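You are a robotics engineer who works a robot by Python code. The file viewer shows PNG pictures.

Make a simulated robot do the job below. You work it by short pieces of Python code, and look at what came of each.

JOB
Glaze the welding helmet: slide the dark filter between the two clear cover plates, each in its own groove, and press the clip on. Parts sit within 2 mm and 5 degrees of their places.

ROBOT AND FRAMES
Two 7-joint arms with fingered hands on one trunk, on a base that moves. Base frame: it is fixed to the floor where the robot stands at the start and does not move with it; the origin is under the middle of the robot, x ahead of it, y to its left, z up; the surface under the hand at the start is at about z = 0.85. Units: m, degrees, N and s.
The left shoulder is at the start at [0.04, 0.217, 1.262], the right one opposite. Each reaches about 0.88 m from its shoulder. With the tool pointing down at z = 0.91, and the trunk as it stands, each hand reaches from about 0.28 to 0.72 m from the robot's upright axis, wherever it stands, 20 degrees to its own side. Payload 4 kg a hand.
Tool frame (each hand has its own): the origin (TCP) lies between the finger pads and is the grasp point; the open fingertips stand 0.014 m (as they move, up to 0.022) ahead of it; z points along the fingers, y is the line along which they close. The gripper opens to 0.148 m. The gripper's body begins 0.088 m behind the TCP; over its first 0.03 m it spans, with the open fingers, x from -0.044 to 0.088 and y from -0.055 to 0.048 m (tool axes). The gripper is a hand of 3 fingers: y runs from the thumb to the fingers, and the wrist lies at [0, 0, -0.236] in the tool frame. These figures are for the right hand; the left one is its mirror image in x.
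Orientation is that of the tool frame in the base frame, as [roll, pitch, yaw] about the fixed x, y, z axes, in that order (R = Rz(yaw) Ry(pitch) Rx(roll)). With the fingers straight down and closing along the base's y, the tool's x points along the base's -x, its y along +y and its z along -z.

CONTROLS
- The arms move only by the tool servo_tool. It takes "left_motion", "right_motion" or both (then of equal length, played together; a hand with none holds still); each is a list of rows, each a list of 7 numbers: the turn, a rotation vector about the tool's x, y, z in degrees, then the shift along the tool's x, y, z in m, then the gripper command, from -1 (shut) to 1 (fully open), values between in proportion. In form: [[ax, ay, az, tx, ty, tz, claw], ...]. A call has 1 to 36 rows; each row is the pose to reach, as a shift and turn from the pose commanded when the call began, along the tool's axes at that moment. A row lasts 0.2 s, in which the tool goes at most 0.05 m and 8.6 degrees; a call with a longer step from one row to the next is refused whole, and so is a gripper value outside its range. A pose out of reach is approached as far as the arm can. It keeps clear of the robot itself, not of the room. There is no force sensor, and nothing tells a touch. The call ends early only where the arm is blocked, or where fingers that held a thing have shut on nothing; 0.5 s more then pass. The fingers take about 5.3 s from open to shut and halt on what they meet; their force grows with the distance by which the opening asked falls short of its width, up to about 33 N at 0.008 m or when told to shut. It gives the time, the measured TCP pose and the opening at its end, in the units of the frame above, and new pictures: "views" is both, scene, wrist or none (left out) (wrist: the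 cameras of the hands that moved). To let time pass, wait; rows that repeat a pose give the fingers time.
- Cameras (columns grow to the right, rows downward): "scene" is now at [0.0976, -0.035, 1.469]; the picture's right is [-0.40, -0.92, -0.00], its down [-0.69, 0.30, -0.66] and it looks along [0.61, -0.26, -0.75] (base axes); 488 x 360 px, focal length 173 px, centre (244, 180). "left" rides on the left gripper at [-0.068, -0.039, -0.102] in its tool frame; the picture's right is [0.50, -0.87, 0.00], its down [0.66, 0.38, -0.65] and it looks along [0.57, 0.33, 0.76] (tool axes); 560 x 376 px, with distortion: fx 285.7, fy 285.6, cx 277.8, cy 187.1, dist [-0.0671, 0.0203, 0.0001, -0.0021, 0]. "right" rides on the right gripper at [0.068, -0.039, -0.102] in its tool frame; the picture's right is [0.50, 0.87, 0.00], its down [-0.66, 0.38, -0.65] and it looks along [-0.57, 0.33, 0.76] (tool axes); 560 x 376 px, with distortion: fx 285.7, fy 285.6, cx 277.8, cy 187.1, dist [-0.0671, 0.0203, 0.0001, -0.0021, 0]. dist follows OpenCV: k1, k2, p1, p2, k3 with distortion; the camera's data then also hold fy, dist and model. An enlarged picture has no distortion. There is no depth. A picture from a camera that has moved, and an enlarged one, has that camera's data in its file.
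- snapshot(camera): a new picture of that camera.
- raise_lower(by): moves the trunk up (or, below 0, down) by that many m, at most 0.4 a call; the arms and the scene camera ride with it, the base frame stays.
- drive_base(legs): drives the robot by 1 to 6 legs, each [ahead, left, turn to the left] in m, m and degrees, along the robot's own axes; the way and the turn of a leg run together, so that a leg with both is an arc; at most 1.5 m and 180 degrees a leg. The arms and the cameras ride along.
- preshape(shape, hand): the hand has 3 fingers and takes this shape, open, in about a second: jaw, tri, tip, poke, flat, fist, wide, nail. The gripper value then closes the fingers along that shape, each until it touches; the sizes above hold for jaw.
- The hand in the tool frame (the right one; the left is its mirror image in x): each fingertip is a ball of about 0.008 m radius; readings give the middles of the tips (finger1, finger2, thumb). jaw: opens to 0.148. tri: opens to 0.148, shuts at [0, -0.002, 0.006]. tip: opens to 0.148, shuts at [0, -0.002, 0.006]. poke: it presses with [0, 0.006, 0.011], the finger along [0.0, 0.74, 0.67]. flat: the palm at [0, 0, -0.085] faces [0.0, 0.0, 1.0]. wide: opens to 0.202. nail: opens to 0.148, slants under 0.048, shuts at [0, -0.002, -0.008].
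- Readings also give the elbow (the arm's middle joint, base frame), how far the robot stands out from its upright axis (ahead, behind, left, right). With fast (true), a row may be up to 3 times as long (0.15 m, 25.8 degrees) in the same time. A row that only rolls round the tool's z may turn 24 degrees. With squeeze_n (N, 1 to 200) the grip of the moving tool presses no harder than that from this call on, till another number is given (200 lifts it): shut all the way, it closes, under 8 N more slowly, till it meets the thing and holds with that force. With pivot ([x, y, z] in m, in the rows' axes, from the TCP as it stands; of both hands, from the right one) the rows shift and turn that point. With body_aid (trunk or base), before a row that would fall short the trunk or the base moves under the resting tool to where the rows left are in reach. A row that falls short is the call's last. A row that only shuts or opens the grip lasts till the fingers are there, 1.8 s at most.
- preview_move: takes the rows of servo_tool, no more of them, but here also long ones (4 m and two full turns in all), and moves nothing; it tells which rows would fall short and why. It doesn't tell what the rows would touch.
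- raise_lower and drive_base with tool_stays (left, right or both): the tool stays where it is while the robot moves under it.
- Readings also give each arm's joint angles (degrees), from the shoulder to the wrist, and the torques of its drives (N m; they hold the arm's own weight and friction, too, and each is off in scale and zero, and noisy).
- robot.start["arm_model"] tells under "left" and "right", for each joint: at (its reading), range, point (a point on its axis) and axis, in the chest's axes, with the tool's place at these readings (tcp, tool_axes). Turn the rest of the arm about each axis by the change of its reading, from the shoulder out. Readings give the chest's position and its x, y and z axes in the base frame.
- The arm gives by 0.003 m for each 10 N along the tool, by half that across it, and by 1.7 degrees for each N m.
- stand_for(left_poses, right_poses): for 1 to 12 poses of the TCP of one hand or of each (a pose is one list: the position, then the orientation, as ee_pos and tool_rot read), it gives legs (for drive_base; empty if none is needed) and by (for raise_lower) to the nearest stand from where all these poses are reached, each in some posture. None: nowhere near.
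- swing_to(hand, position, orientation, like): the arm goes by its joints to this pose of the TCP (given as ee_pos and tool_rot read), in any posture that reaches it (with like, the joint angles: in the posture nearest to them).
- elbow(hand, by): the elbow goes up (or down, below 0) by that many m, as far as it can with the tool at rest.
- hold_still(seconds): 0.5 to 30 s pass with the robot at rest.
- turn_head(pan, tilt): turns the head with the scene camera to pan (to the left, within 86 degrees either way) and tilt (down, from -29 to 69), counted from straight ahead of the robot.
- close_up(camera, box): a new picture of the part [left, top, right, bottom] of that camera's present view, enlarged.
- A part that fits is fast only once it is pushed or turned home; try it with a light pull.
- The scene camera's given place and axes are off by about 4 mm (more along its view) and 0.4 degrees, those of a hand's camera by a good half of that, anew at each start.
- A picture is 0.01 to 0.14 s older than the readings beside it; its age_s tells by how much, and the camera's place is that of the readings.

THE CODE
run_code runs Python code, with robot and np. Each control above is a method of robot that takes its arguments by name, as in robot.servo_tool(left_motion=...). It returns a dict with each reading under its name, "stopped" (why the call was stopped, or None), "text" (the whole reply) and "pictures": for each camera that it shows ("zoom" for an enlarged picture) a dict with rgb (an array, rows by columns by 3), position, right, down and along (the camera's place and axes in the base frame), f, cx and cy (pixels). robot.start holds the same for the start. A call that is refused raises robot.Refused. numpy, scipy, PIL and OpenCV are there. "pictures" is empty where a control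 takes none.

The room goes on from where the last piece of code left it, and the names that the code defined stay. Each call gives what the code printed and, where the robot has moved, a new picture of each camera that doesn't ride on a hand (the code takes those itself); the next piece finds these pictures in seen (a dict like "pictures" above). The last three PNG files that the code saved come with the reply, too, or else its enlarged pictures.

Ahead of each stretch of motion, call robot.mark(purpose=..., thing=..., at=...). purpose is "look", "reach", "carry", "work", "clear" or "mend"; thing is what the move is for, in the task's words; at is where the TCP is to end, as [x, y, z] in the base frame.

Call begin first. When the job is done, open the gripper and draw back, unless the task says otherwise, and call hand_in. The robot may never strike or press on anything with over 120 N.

Request:
begin()

```text
The code runs in /workdir/runs/start0.
t: 0.0
left_ee_pos: [0.3765, -0.0737, 1.2617]
left_tool_rot: [-180.0, 0.0, -180.0]
left_finger_gap: 0.1477
left_shape: jaw
left_fingertips: [[-0.0711, 0.0408, 0.0061], [0.0707, 0.0415, 0.0065], [0.0002, -0.0825, 0.0051]]
left_joint angles: [120.9, 2.9, -83.8, 90.6, -99.0, 118.6, -38.7]
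left_joint torques: [16.36, 2.58, 5.1, -3.59, -0.11, 0.04, 0.01]
left_elbow: [0.3554, 0.2053, 1.4532]
right_ee_pos: [0.3082, -0.4578, 1.2534]
right_tool_rot: [179.8, 0.0, 179.9]
right_finger_gap: 0.1479
right_shape: jaw
right_fingertips: [[0.0707, 0.041, 0.0062], [-0.0708, 0.0398, 0.0057], [0.0002, -0.0817, 0.0058]]
right_joint angles: [8.2, 115.0, 13.6, 110.3, -102.3, 124.9, 70.8]
right_joint torques: [5.71, 14.01, 6.46, -3.98, 0.06, 0.1, -0.03]
right_elbow: [0.0459, -0.5467, 1.4243]
trunk travel left (down, up): [-0.432, 0.074]
robot x, y, heading: [0.0004, -0.0046, -0.2]
stands out: [0.471, 0.276, 0.276, 0.625]
chest position: [0.0049, -0.0029, 1.2609]
chest axes: [[1.0, 0.0, -0.0033], [0.0, 1.0, 0.0023], [0.0033, -0.0023, 1.0]]
head pan, tilt: [-23.5, 48.3]
at 0 s; pictures: scene
```

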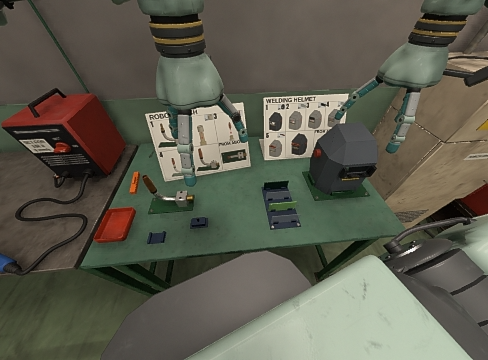

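```python
from PIL import Image
import cv2
def save(p,name,scale=1):
    im=Image.fromarray(p['rgb'])
    if scale!=1: im=im.resize((int(im.width*scale),int(im.height*scale)),Image.LANCZOS)
    im.save(name)
print(robot.start.keys())
print(robot.start['arm_model'])
Z={}
for n,b in dict(sheet=[255,85,355,165],helmet=[295,115,395,205],rack=[245,170,325,240]).items():
    r=robot.close_up(camera='scene',box=b)
    p=r['pictures']['zoom']; Z[n]=p
    print({k:(v if k!='rgb' else v.shape) for k,v in p.items()})
    save(p,n+'.png')
```

```text
dict_keys(['stopped', 'text', 't', 'left_ee_pos', 'left_tool_rot', 'left_finger_gap', 'left_shape', 'left_fingertips', 'left_joint angles', 'left_joint torques', 'left_elbow', 'right_ee_pos', 'right_tool_rot', 'right_finger_gap', 'right_shape', 'right_fingertips', 'right_joint angles', 'right_joint torques', 'right_elbow', 'trunk travel left (down, up)', 'robot x, y, heading', 'stands out', 'chest position', 'chest axes', 'head pan, tilt', 'pictures', 'arm_model'])
{'left': {'at': [120.94, 2.86, -83.83, 90.64, -99.04, 118.64, -38.75], 'range': [[-66.0, 170.0], [-23.0, 147.0], [-147.0, 147.0], [2.0, 144.0], [-164.0, 164.0], [-164.0, 164.0], [-172.0, 172.0]], 'point': [[0.0359, 0.1493, 0.0006], [0.0359, 0.2194, 0.0004], [0.1295, 0.225, 0.057], [0.3477, 0.2082, 0.1926], [0.3714, 0.1211, 0.2183], [0.3671, -0.0665, 0.2398], [0.3674, -0.0667, 0.1848]], 'axis': [[0.0, -1.0, 0.0023], [-0.5169, 0.0019, 0.856], [-0.855, -0.051, -0.5162], [0.5185, -0.1092, -0.8481], [0.0227, 0.9932, -0.114], [0.6717, 0.5457, 0.5009], [-0.0052, 0.005, 1.0]], 'slides': [False, False, False, False, False, False, False], 'tcp': [0.3683, -0.0676, 0.0041], 'tool_axes': [[-1.0, -0.0019, -0.0052], [-0.0019, 1.0, -0.005], [0.0052, -0.005, -1.0]]}, 'right': {'at': [8.18, 115.03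, 13.59, 110.32, -102.31, 124.91, 70.79], 'range': [[-66.0, 170.0], [-23.0, 147.0], [-147.0, 147.0], [2.0, 144.0], [-164.0, 164.0], [-164.0, 164.0], [-172.0, 172.0]], 'point': [[0.0359, -0.1435, 0.0013], [0.0359, -0.2137, 0.0014], [0.0291, -0.3129, 0.0475], [0.0413, -0.5413, 0.1656], [0.1288, -0.5295, 0.1975], [0.2977, -0.4523, 0.2322], [0.298, -0.4524, 0.1772]], 'axis': [[0.0, -1.0, 0.0023], [-0.9893, -0.0003, -0.1456], [-0.0616, -0.9052, 0.4206], [-0.3607, 0.4131, 0.8362], [0.8941, 0.4083, 0.184], [0.2893, 0.8167, -0.4994], [0.0062, -0.0012, -1.0]], 'slides': [False, False, False, False, False, False, False], 'tcp': [0.2991, -0.4526, -0.0034], 'tool_axes': [[-1.0, 0.0016, -0.0062], [0.0016, 1.0, -0.0012], [0.0062, -0.0012, -1.0]]}}
{'position': array([ 0.0976, -0.035 ,  1.469 ]), 'right': array([-3.991e-01, -9.169e-01, -8.000e-04]), 'down': array([-0.6871,  0.2996, -0.6618]), 'along': array([ 0.6071, -0.2636, -0.7496]), 'f': 777.4, 'cx': -30.5, 'cy': 427.5, 'age_s': 0.106, 'rgb': (360, 488, 3)}
{'position': array([ 0.0976, -0.035 ,  1.469 ]), 'right': array([-3.991e-01, -9.169e-01, -8.000e-04]), 'down': array([-0.6871,  0.2996, -0.6618]), 'along': array([ 0.6071, -0.2636, -0.7496]), 'f': 691.0, 'cx': -160.0, 'cy': 260.0, 'age_s': 0.106, 'rgb': (360, 488, 3)}
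{'position': array([ 0.0976, -0.035 ,  1.469 ]), 'right': array([-3.991e-01, -9.169e-01, -8.000e-04]), 'down': array([-0.6871,  0.2996, -0.6618]), 'along': array([ 0.6071, -0.2636, -0.7496]), 'f': 888.5, 'cx': 33.1, 'cy': 51.4, 'age_s': 0.106, 'rgb': (360, 488, 3)}
at 0 s; pictures: sheet.png, helmet.png, rack.png
```

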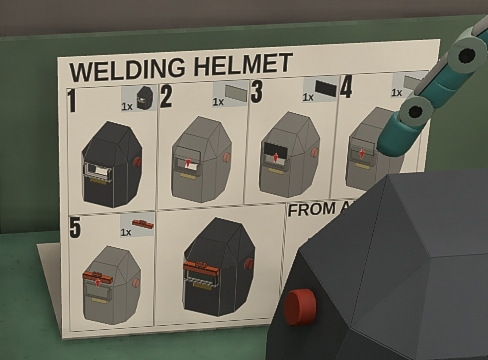

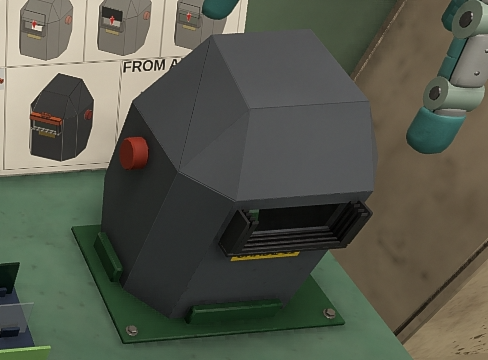

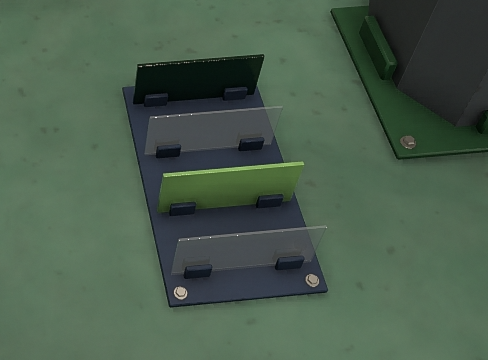

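```python
def zoom(n,b,cam='scene',scale=2):
    r=robot.close_up(camera=cam,box=b)
    p=r['pictures']['zoom']; Z[n]=p
    save(p,n+'.png',scale)
    return p
zoom('frame',[335,155,383,191])
zoom('clip',[110,163,160,200])
zoom('table',[85,140,245,260])
```

```text
at 0 s; pictures: frame.png, clip.png, table.png
```

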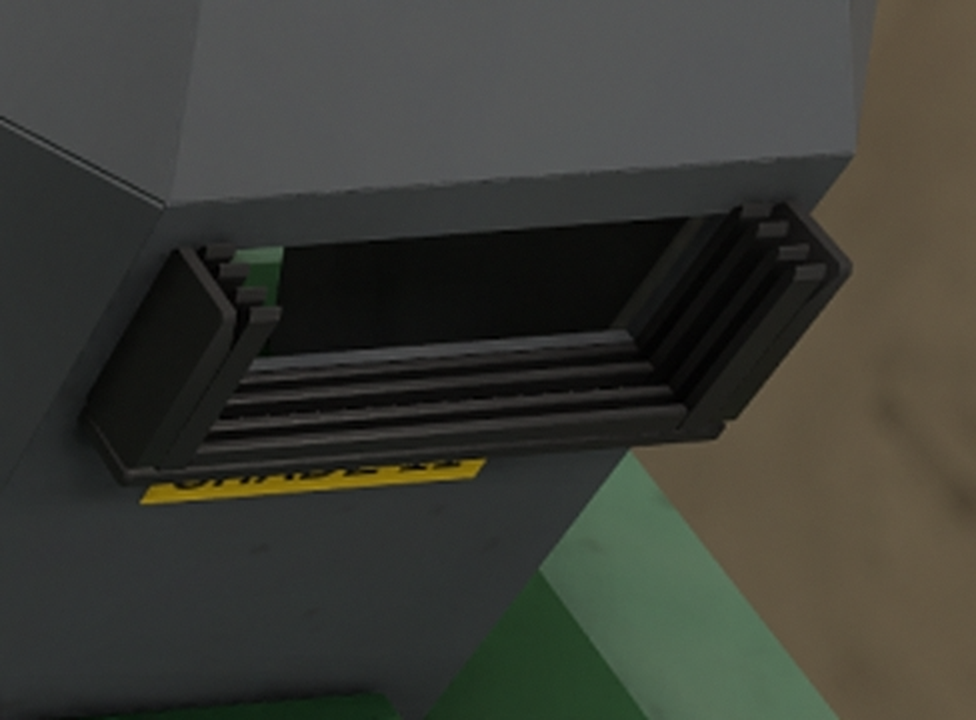

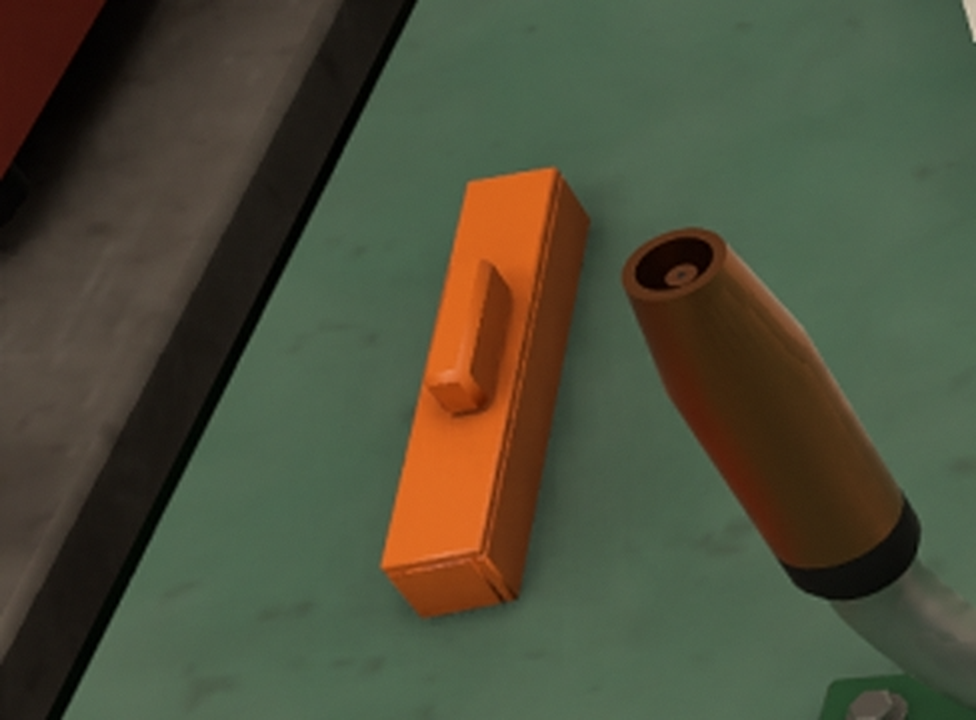

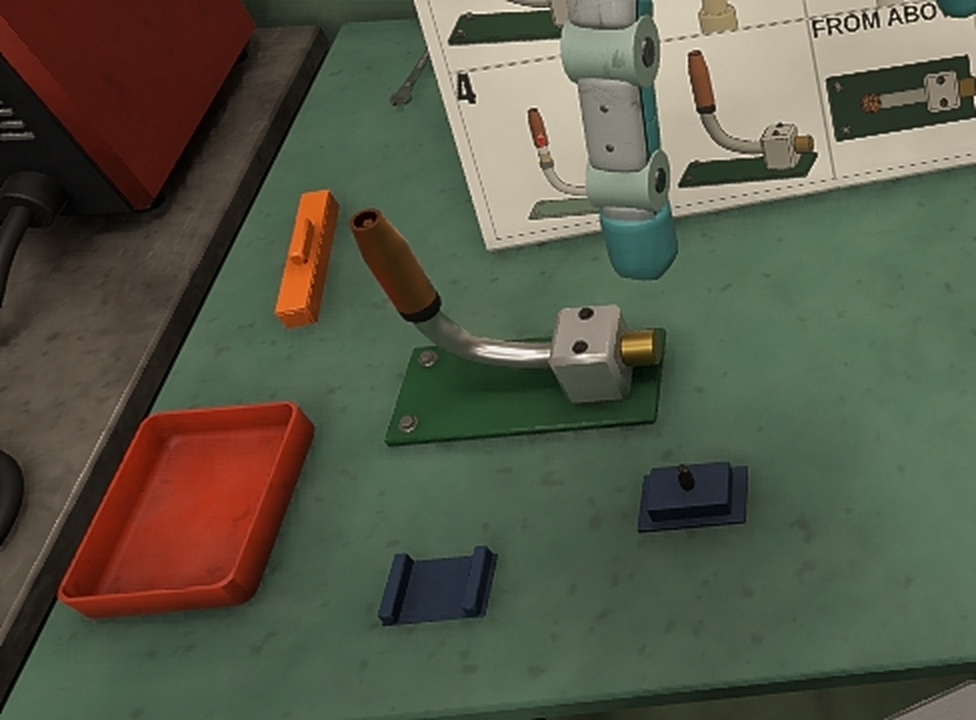

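```python
zoom('s1',[262,100,306,134])
zoom('s2',[300,98,344,132])
zoom('s3',[262,128,318,164])
```

```text
at 0 s; pictures: s1.png, s2.png, s3.png
```

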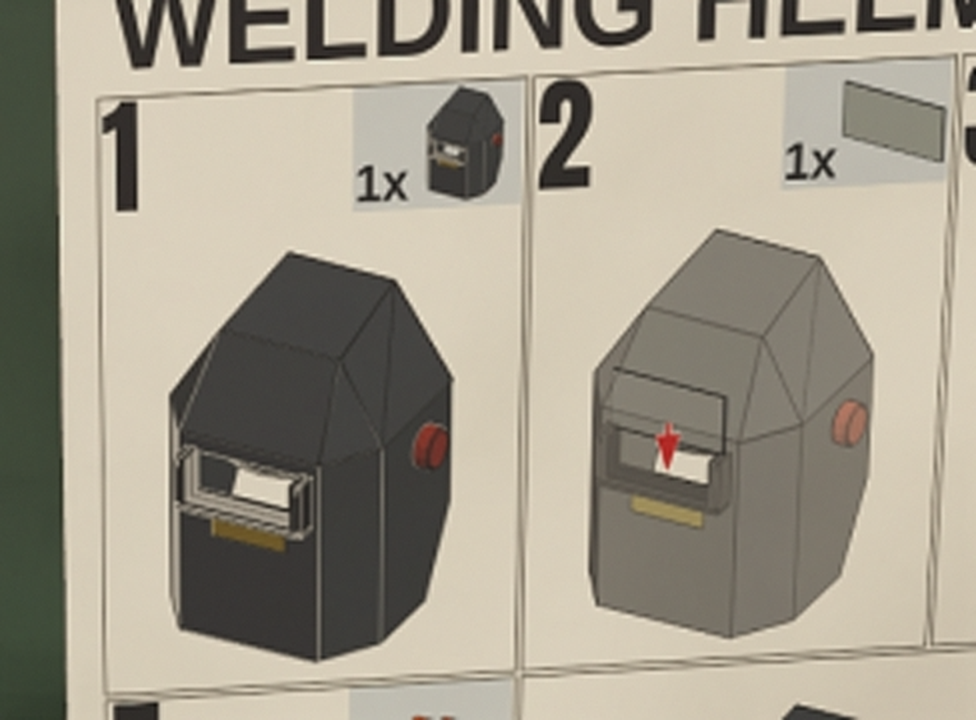

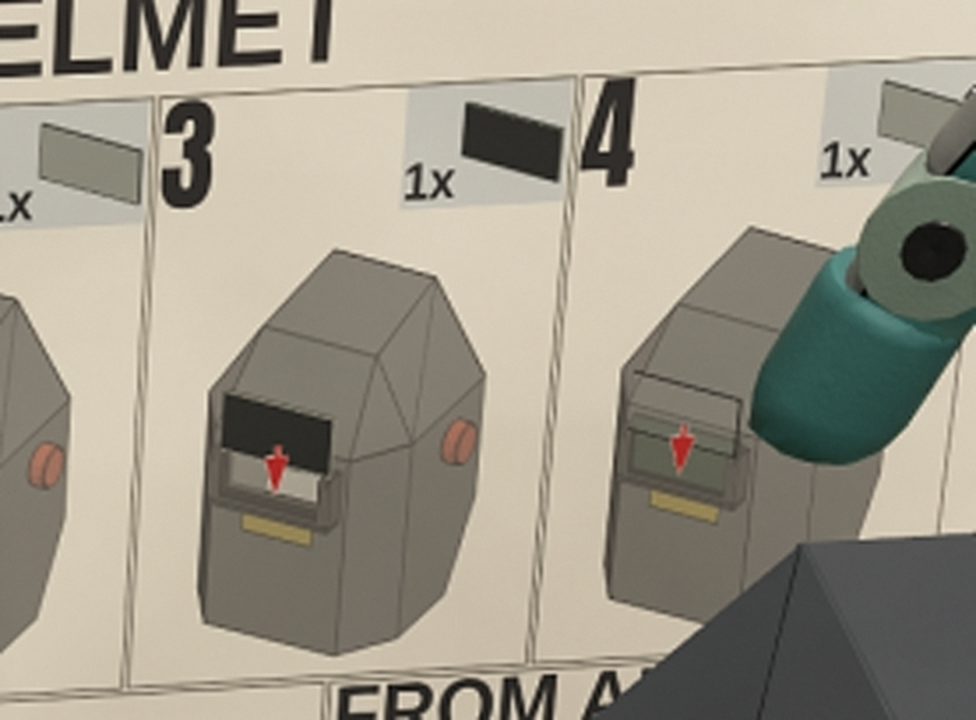

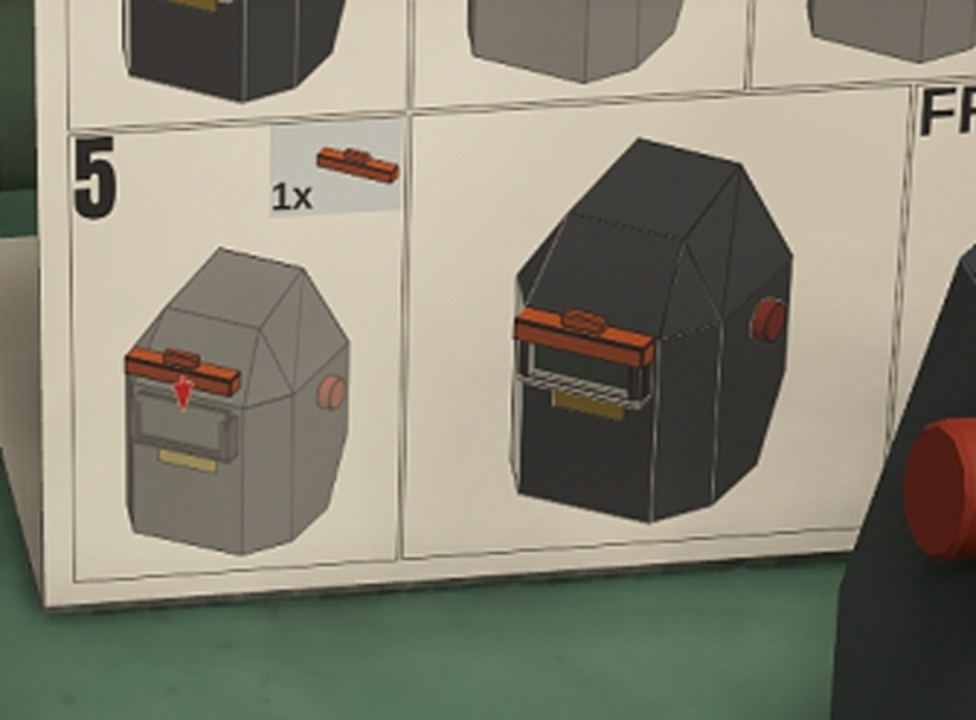

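```python
S0={}
for c in ['left','right','scene']:
    r=robot.snapshot(camera=c)
    p=r['pictures'][c]; S0[c]=p
    print(c,{k:(v if k!='rgb' else v.shape) for k,v in p.items()})
    save(p,c+'0.png',2)
print(r['text'])
```

```text
left {'position': array([ 0.4446, -0.1121,  1.3629]), 'right': array([-4.989e-01, -8.667e-01, -1.000e-04]), 'down': array([-0.6558,  0.3775,  0.6538]), 'along': array([-0.5666,  0.3263, -0.7567]), 'f': 285.7, 'cx': 277.8, 'cy': 187.1, 'fy': 285.6, 'dist': array([-0.0671,  0.0203,  0.0001, -0.0021,  0.    ]), 'model': 'radial', 'age_s': 0.108, 'rgb': (376, 560, 3)}
right {'position': array([ 0.2377, -0.4974,  1.3549]), 'right': array([-0.4991,  0.8665,  0.0033]), 'down': array([0.6559, 0.3753, 0.6549]), 'along': array([ 0.5663,  0.329 , -0.7557]), 'f': 285.7, 'cx': 277.8, 'cy': 187.1, 'fy': 285.6, 'dist': array([-0.0671,  0.0203,  0.0001, -0.0021,  0.    ]), 'model': 'radial', 'age_s': 0.125, 'rgb': (376, 560, 3)}
scene {'position': array([ 0.0976, -0.035 ,  1.469 ]), 'right': array([-3.991e-01, -9.169e-01, -8.000e-04]), 'down': array([-0.6871,  0.2996, -0.6618]), 'along': array([ 0.6071, -0.2636, -0.7496]), 'f': 172.8, 'cx': 244.0, 'cy': 180.0, 'age_s': 0.106, 'rgb': (360, 488, 3)}
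taken
at 0 s; pictures: left0.png, right0.png, scene0.png
```

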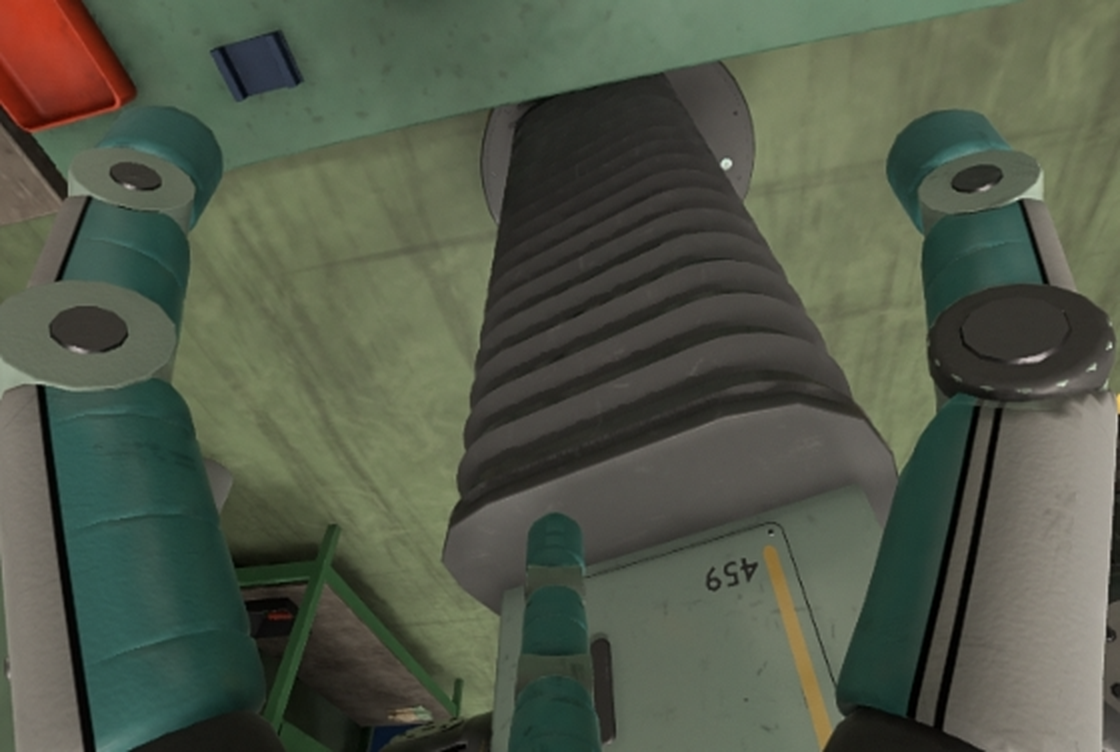

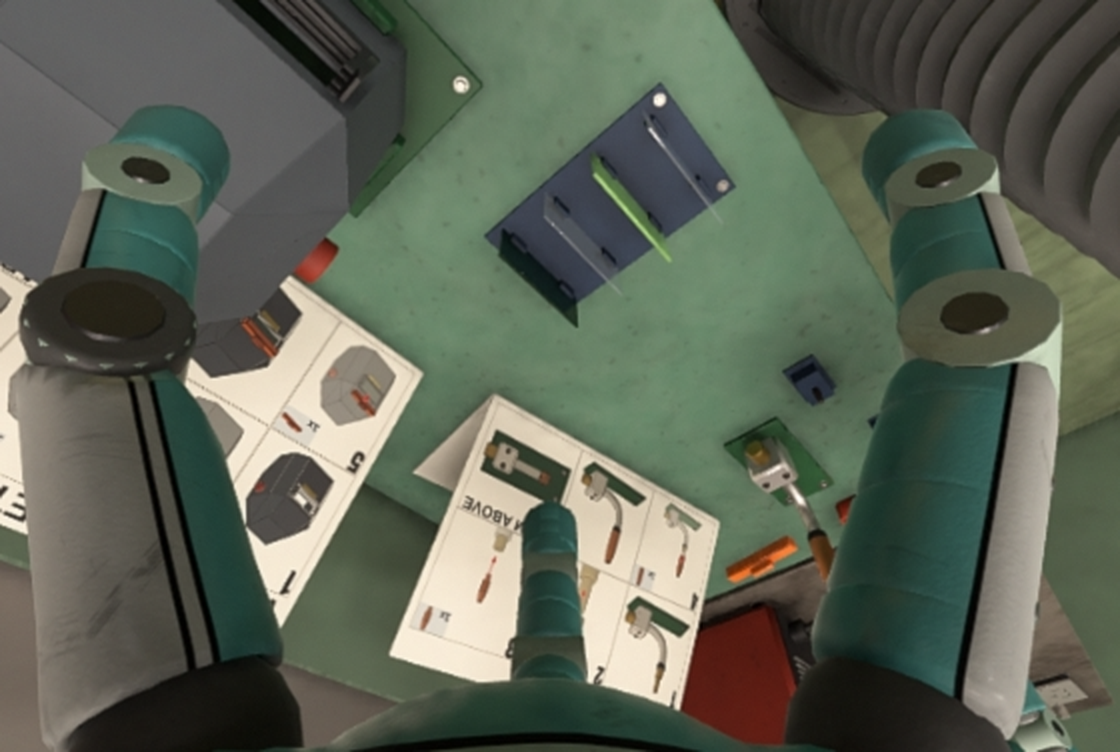

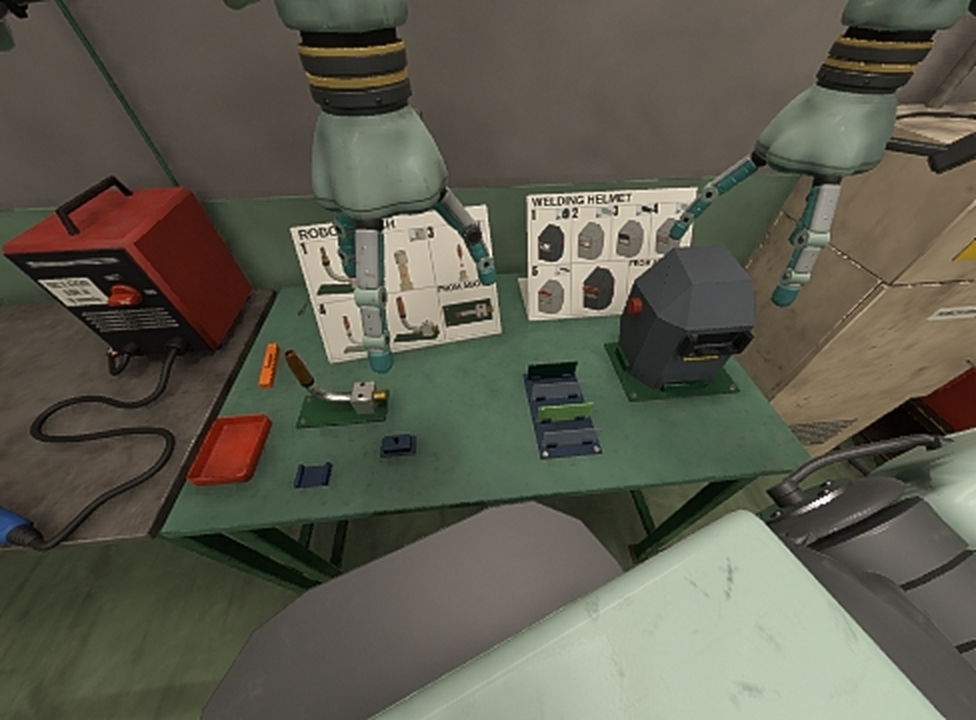

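```python
zoom('r_rack',[230,30,380,170],'right')
zoom('r_frame',[110,0,210,67],'right')
zoom('rack',[252,174,312,234],'scene')
for n in ['r_rack','r_frame','rack']:
    print({k:(v if k!='rgb' else v.shape) for k,v in Z[n].items()})
```

```text
{'position': array([ 0.2377, -0.4974,  1.3549]), 'right': array([-0.4991,  0.8665,  0.0033]), 'down': array([0.6559, 0.3753, 0.6549]), 'along': array([ 0.5663,  0.329 , -0.7557]), 'f': 741.9, 'cx': 206.1, 'cy': 419.9, 'age_s': 0.125, 'rgb': (375, 560, 3)}
{'position': array([ 0.2377, -0.4974,  1.3549]), 'right': array([-0.4991,  0.8665,  0.0033]), 'down': array([0.6559, 0.3753, 0.6549]), 'along': array([ 0.5663,  0.329 , -0.7557]), 'f': 1469.8, 'cx': 904.3, 'cy': 1002.4, 'age_s': 0.125, 'rgb': (375, 560, 3)}
{'position': array([ 0.0976, -0.035 ,  1.469 ]), 'right': array([-3.991e-01, -9.169e-01, -8.000e-04]), 'down': array([-0.6871,  0.2996, -0.6618]), 'along': array([ 0.6071, -0.2636, -0.7496]), 'f': 1036.6, 'cx': 16.0, 'cy': 36.0, 'age_s': 0.106, 'rgb': (360, 488, 3)}
at 0 s; pictures: r_rack.png, r_frame.png, rack.png
```

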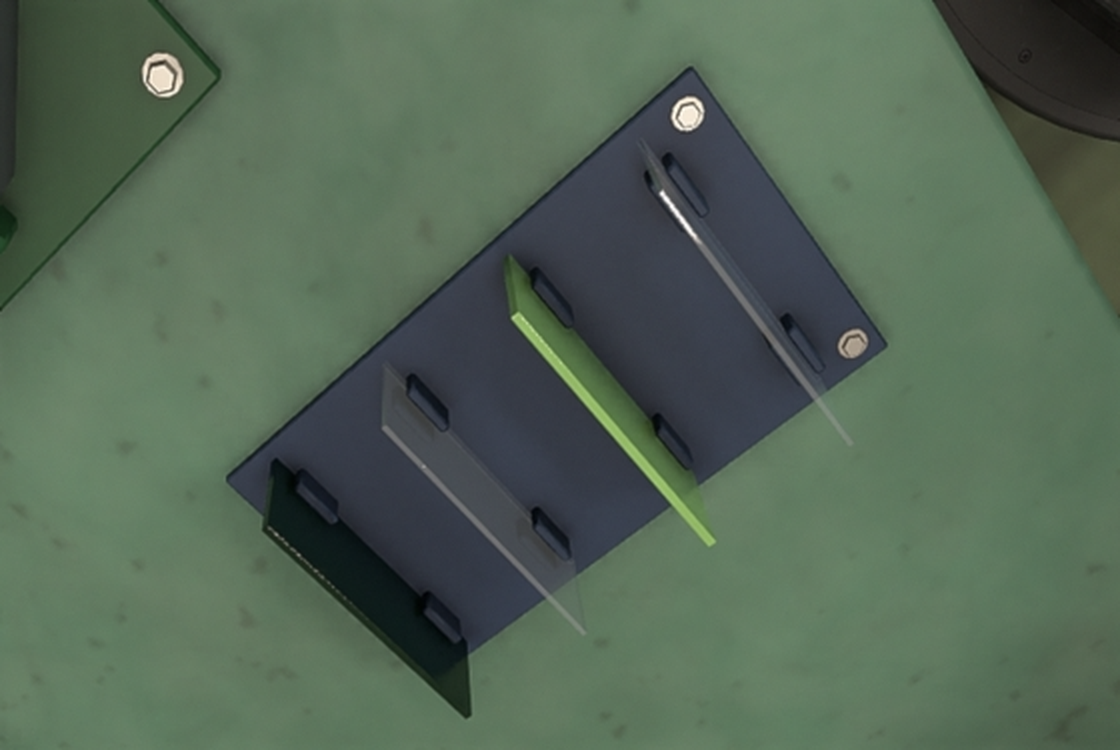

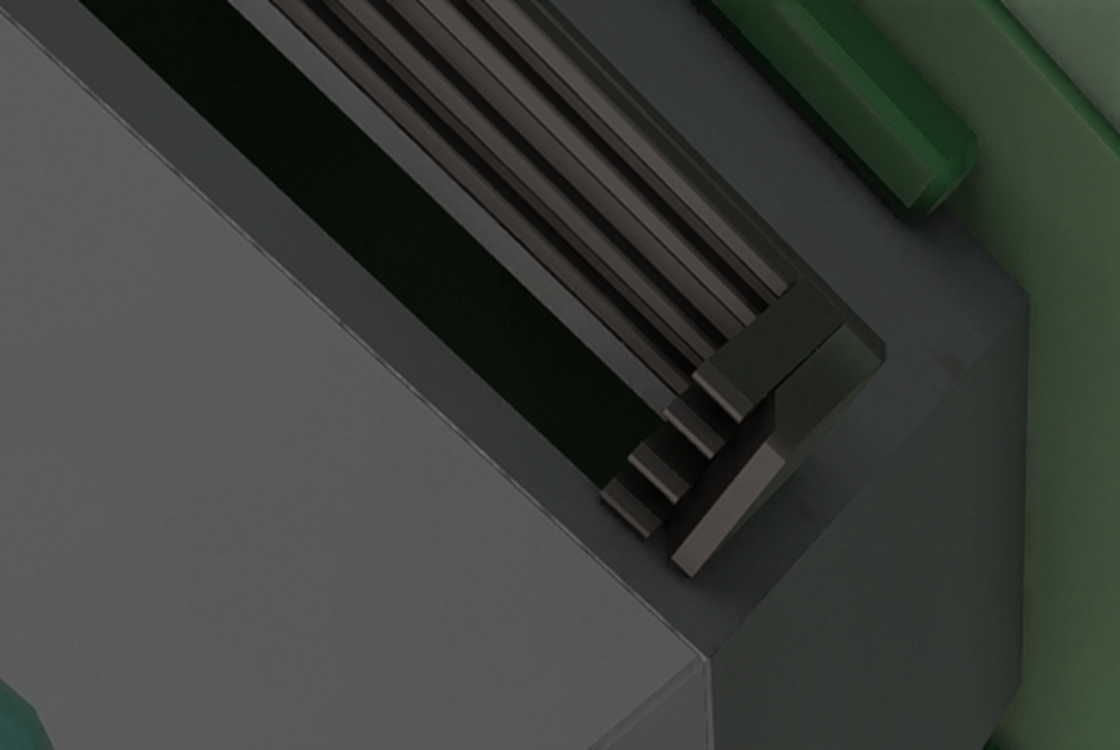

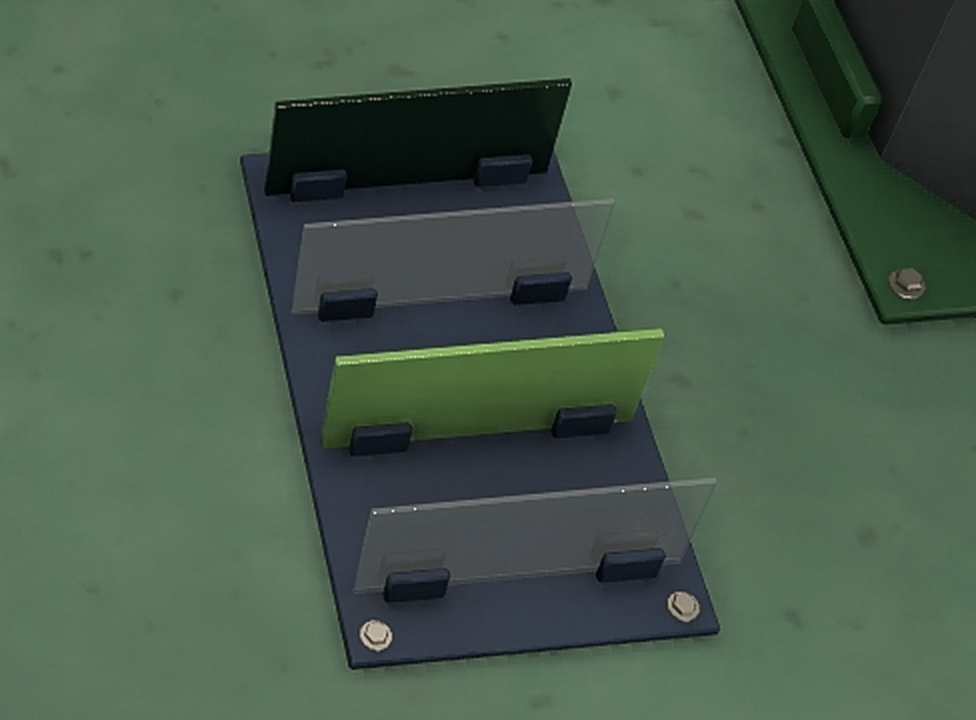

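```python
np.set_printoptions(precision=4,suppress=True,linewidth=150)
from scipy.spatial.transform import Rotation as Rot, Slerp
def ray(p,uv,s=2):
    # uv in saved-image pixels (scale s); treat as continuous coords
    u,v=uv[0]/s,uv[1]/s
    if 'dist' in p:
        K=np.array([[p['f'],0,p['cx']],[0,p['fy'],p['cy']],[0,0,1]])
        x,y=cv2.undistortPoints(np.array([[[u,v]]],float),K,np.array(p['dist']))[0,0]
    else:
        x,y=(u-p['cx'])/p['f'],(v-p['cy'])/p['f']
    d=p['along']+x*p['right']+y*p['down']
    return np.array(p['position']),d/np.linalg.norm(d)
def tri(*rays):
    A=np.zeros((3,3));b=np.zeros(3)
    for o,d in rays:
        M=np.eye(3)-np.outer(d,d);A+=M;b+=M@o
    X=np.linalg.solve(A,b)
    return X,[round(float(np.linalg.norm(np.cross(X-o,d)))*1000,2) for o,d in rays]
def onz(p,uv,z,s=2):
    o,d=ray(p,uv,s);return o+d*(z-o[2])/d[2]
def proj(p,X,s=2):
    X=np.atleast_2d(X)-p['position']
    c=np.stack([X@p['right'],X@p['down'],X@p['along']],1)
    if 'dist' in p:
        K=np.array([[p['f'],0,p['cx']],[0,p['fy'],p['cy']],[0,0,1]])
        return cv2.projectPoints(c,np.zeros(3),np.zeros(3),K,np.array(p['dist']))[0][:,0]*s
    return np.stack([c[:,0]/c[:,2]*p['f']+p['cx'],c[:,1]/c[:,2]*p['f']+p['cy']],1)*s
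pairs={'boltL':((376,634),(853,345)),'boltR':((684,605),(688,115)),'hbolt':((908,281),(161,77)),
'c1L':((371,509),(851,444)),'c1R':((716,479),(661,190)),
'gL':((337,359),(712,543)),'gR':((663,332),(515,316)),
'c2L':((304,226),(584,633)),'c2R':((614,200),(383,427)),
'dL':((276,103),(468,716)),'dR':((570,81),(265,528)),
'baseNL':((351,665),(887,345)),'baseNR':((719,629),(692,68)),'baseFR':((556,152),(228,480))}
for k,(a,b) in pairs.items():
    print(k,*tri(ray(Z['rack'],a),ray(Z['r_rack'],b)))
pairs2={'helmcorner':((164,207),(708,657)),'wall back':((183,250),(681,567)),'wall front':((229,313),(775,451)),
'rib0':((220,247),(628,514)),'rib1':((234,268),(655,478)),'rib2':((251,293),(691,433)),'rib3':((265,314),(721,394))}
for k,(a,b) in pairs2.items():
    print(k,*tri(ray(Z['frame'],a),ray(Z['r_frame'],b)))
```

```text
boltL [ 0.3382 -0.2583  0.848 ] [3.38, 3.38]
boltR [ 0.3063 -0.3542  0.8498] [3.4, 3.4]
hbolt [ 0.3788 -0.5028  0.8536] [2.75, 2.75]
c1L [ 0.3551 -0.2598  0.8981] [2.4, 2.4]
c1R [ 0.3205 -0.3628  0.9001] [2.55, 2.55]
gL [ 0.4075 -0.2772  0.8984] [2.26, 2.26]
gR [ 0.3733 -0.3799  0.9003] [2.67, 2.67]
c2L [ 0.4609 -0.2942  0.8969] [2.21, 2.21]
c2R [ 0.4263 -0.3972  0.8994] [2.36, 2.36]
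dL [ 0.5138 -0.3115  0.8973] [1.92, 1.92]
dR [ 0.4791 -0.4141  0.8991] [2.12, 2.12]
baseNL [ 0.3329 -0.2465  0.8453] [3.23, 3.23]
baseNR [ 0.2952 -0.3607  0.8476] [3.19, 3.19]
baseFR [ 0.492  -0.4259  0.8444] [6.78, 6.78]
helmcorner [ 0.3751 -0.5489  1.0308] [1.25, 1.25]
wall back [ 0.3717 -0.5556  1.0206] [1.56, 1.56]
wall front [ 0.3556 -0.5503  1.0211] [1.62, 1.62]
rib0 [ 0.3691 -0.5617  1.0212] [1.52, 1.52]
rib1 [ 0.3643 -0.5603  1.0208] [1.69, 1.69]
rib2 [ 0.3582 -0.5584  1.0207] [1.75, 1.75]
rib3 [ 0.3532 -0.5568  1.0206] [1.75, 1.75]
at 0 s; pictures: none, as the robot has not moved
```

```python
zoom('helmet',[300,118,390,204],'scene')
zoom('r_helmet',[0,0,250,170],'right')
zoom('r_clip',[345,255,420,305],'right')
print(onz(Z['clip'],(435,560),0.865),onz(Z['clip'],(513,175),0.865))
for uv in [(160,535),(818,468),(275,290)]:
    print(onz(S0['scene'],uv,0.848))
```

```text
[0.72  0.231 0.865] [0.844  0.2123 0.865 ]
[0.4631 0.3994 0.848 ]
[ 0.1049 -0.7133  0.848 ]
[1.0994 0.2081 0.848 ]
at 0 s; pictures: helmet.png, r_helmet.png, r_clip.png
```

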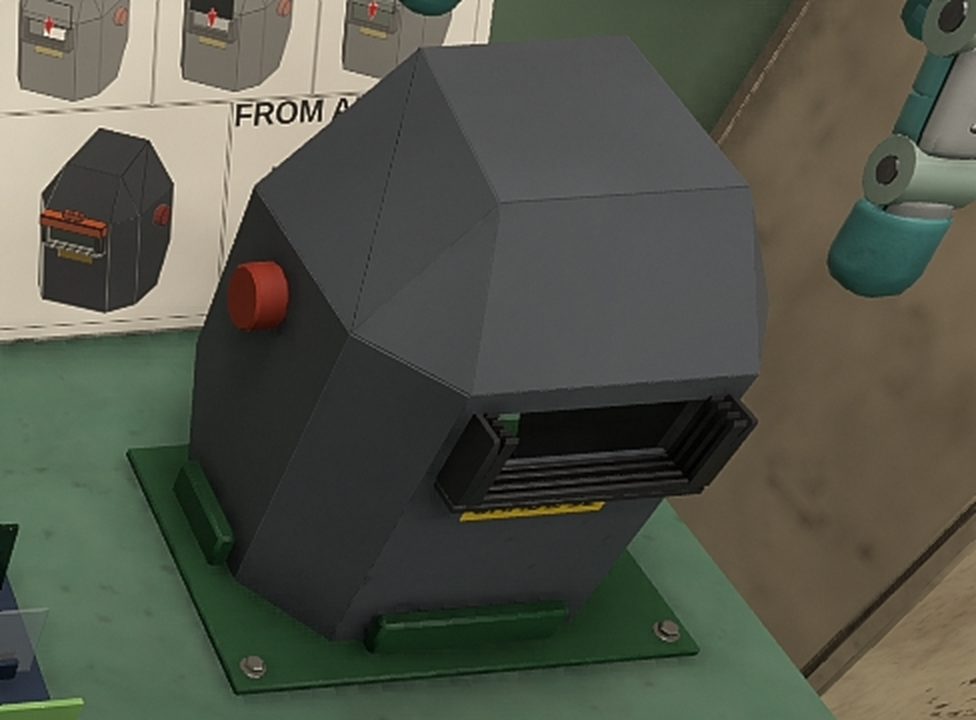

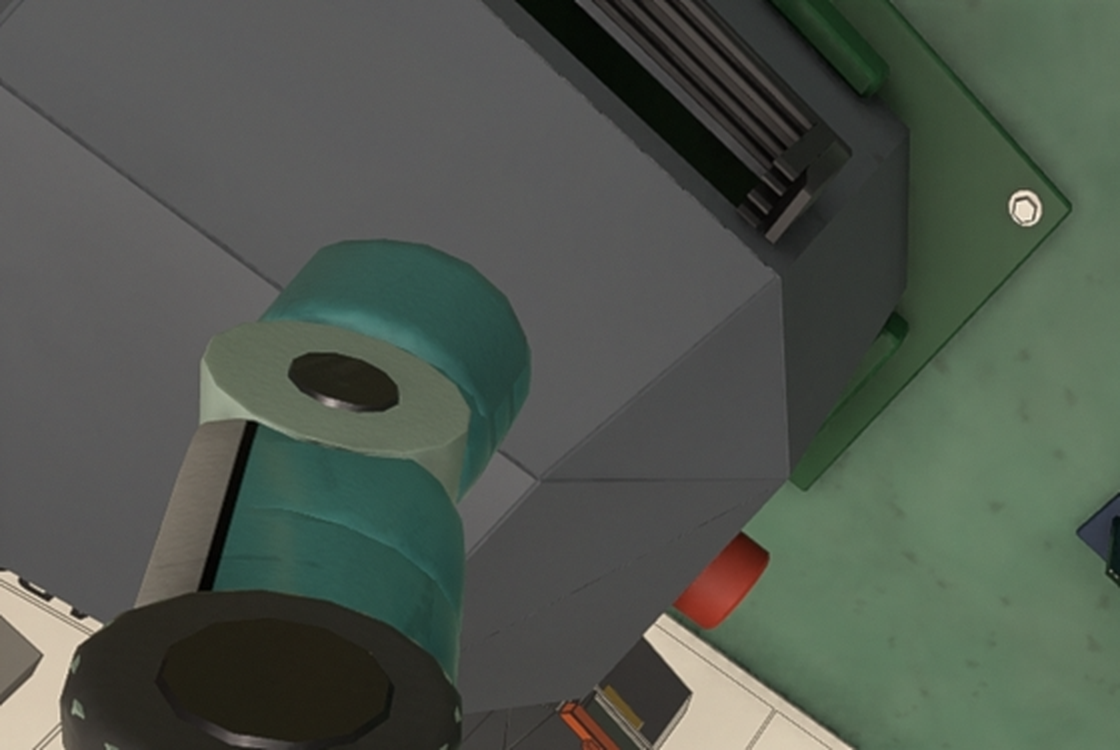

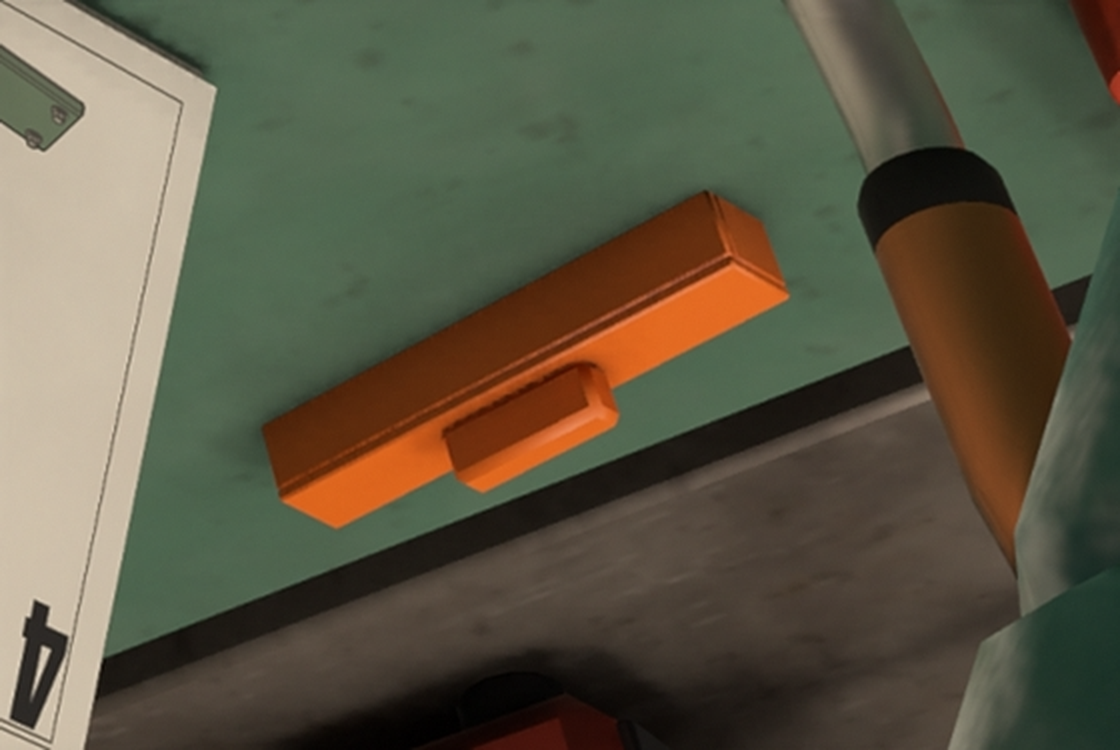

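```python
for k,(a,b) in {'face top L':((471,395),(779,277)),'slope top L':((500,203),(540,481)),'side':((352,335),(789,480)),'face bot L':((333,640),(908,130)),'bolt':((253,666),(1024,208)),'plate corner':((236,691),(1071,208))}.items():
    print(k,*tri(ray(Z['helmet'],a),ray(Z['r_helmet'],b)))
for k,(a,b) in {'NL':((383,568),(789,295)),'NR':((483,551),(731,260)),'FL':((468,183),(337,528)),'FR':((556,168),(280,498)),'NRbot':((519,598),(708,191)),'FRbot':((590,220),(262,432)),'tabF':((485,261),(478,490)),'tabN':((447,377),(605,415))}.items():
    print(k,*tri(ray(Z['clip'],a),ray(Z['r_clip'],b)))
for k,(a,b) in {'floor corner':((124,474),(884,358)),'rib3 bottom':((172,466),(820,301))}.items():
    print(k,*tri(ray(Z['frame'],a),ray(Z['r_frame'],b)))
for uv in [(183,250),(229,313),(220,247),(265,314),(758,208),(811,271),(793,204),(848,265)]:
    print(uv,onz(Z['frame'],uv,1.021))
zoom('clip2',[122,178,146,196],'scene')
zoom('s5',[284,130,312,160],'scene')
zoom('r_s5',[90,135,205,225],'right')
```

```text
face top L [ 0.3749 -0.5489  1.0319] [1.33, 1.33]
slope top L [ 0.4194 -0.5735  1.0958] [0.72, 0.72]
side [ 0.4282 -0.5307  1.0305] [1.78, 1.78]
face bot L [ 0.3747 -0.5509  0.8547] [3.0, 3.0]
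bolt [ 0.3787 -0.5031  0.8522] [2.6, 2.6]
plate corner [ 0.3708 -0.4873  0.8487] [2.4, 2.4]
NL [0.741 0.249 0.852] [3.7, 3.7]
NR [0.7375 0.2279 0.8516] [3.7, 3.7]
FL [0.868  0.2295 0.852 ] [4.04, 4.04]
FR [0.8646 0.2087 0.8518] [3.84, 3.84]
NRbot [0.7367 0.2276 0.8344] [3.83, 3.83]
FRbot [0.864  0.2083 0.8341] [4.79, 4.79]
tabF [0.8145 0.218  0.8711] [4.33, 4.33]
tabN [0.7834 0.2291 0.8655] [3.84, 3.84]
floor corner [ 0.3556 -0.5493  0.9776] [1.55, 1.55]
rib3 bottom [ 0.3528 -0.5571  0.9795] [1.81, 1.81]
(183, 250) [ 0.3696 -0.5548  1.021 ]
(229, 313) [ 0.3538 -0.5502  1.021 ]
(220, 247) [ 0.3675 -0.5616  1.021 ]
(265, 314) [ 0.351 -0.556  1.021]
(758, 208) [ 0.3353 -0.6615  1.021 ]
(811, 271) [ 0.3194 -0.6563  1.021 ]
(793, 204) [ 0.3334 -0.6684  1.021 ]
(848, 265) [ 0.3178 -0.6638  1.021 ]
at 0 s; pictures: clip2.png, s5.png, r_s5.png
```

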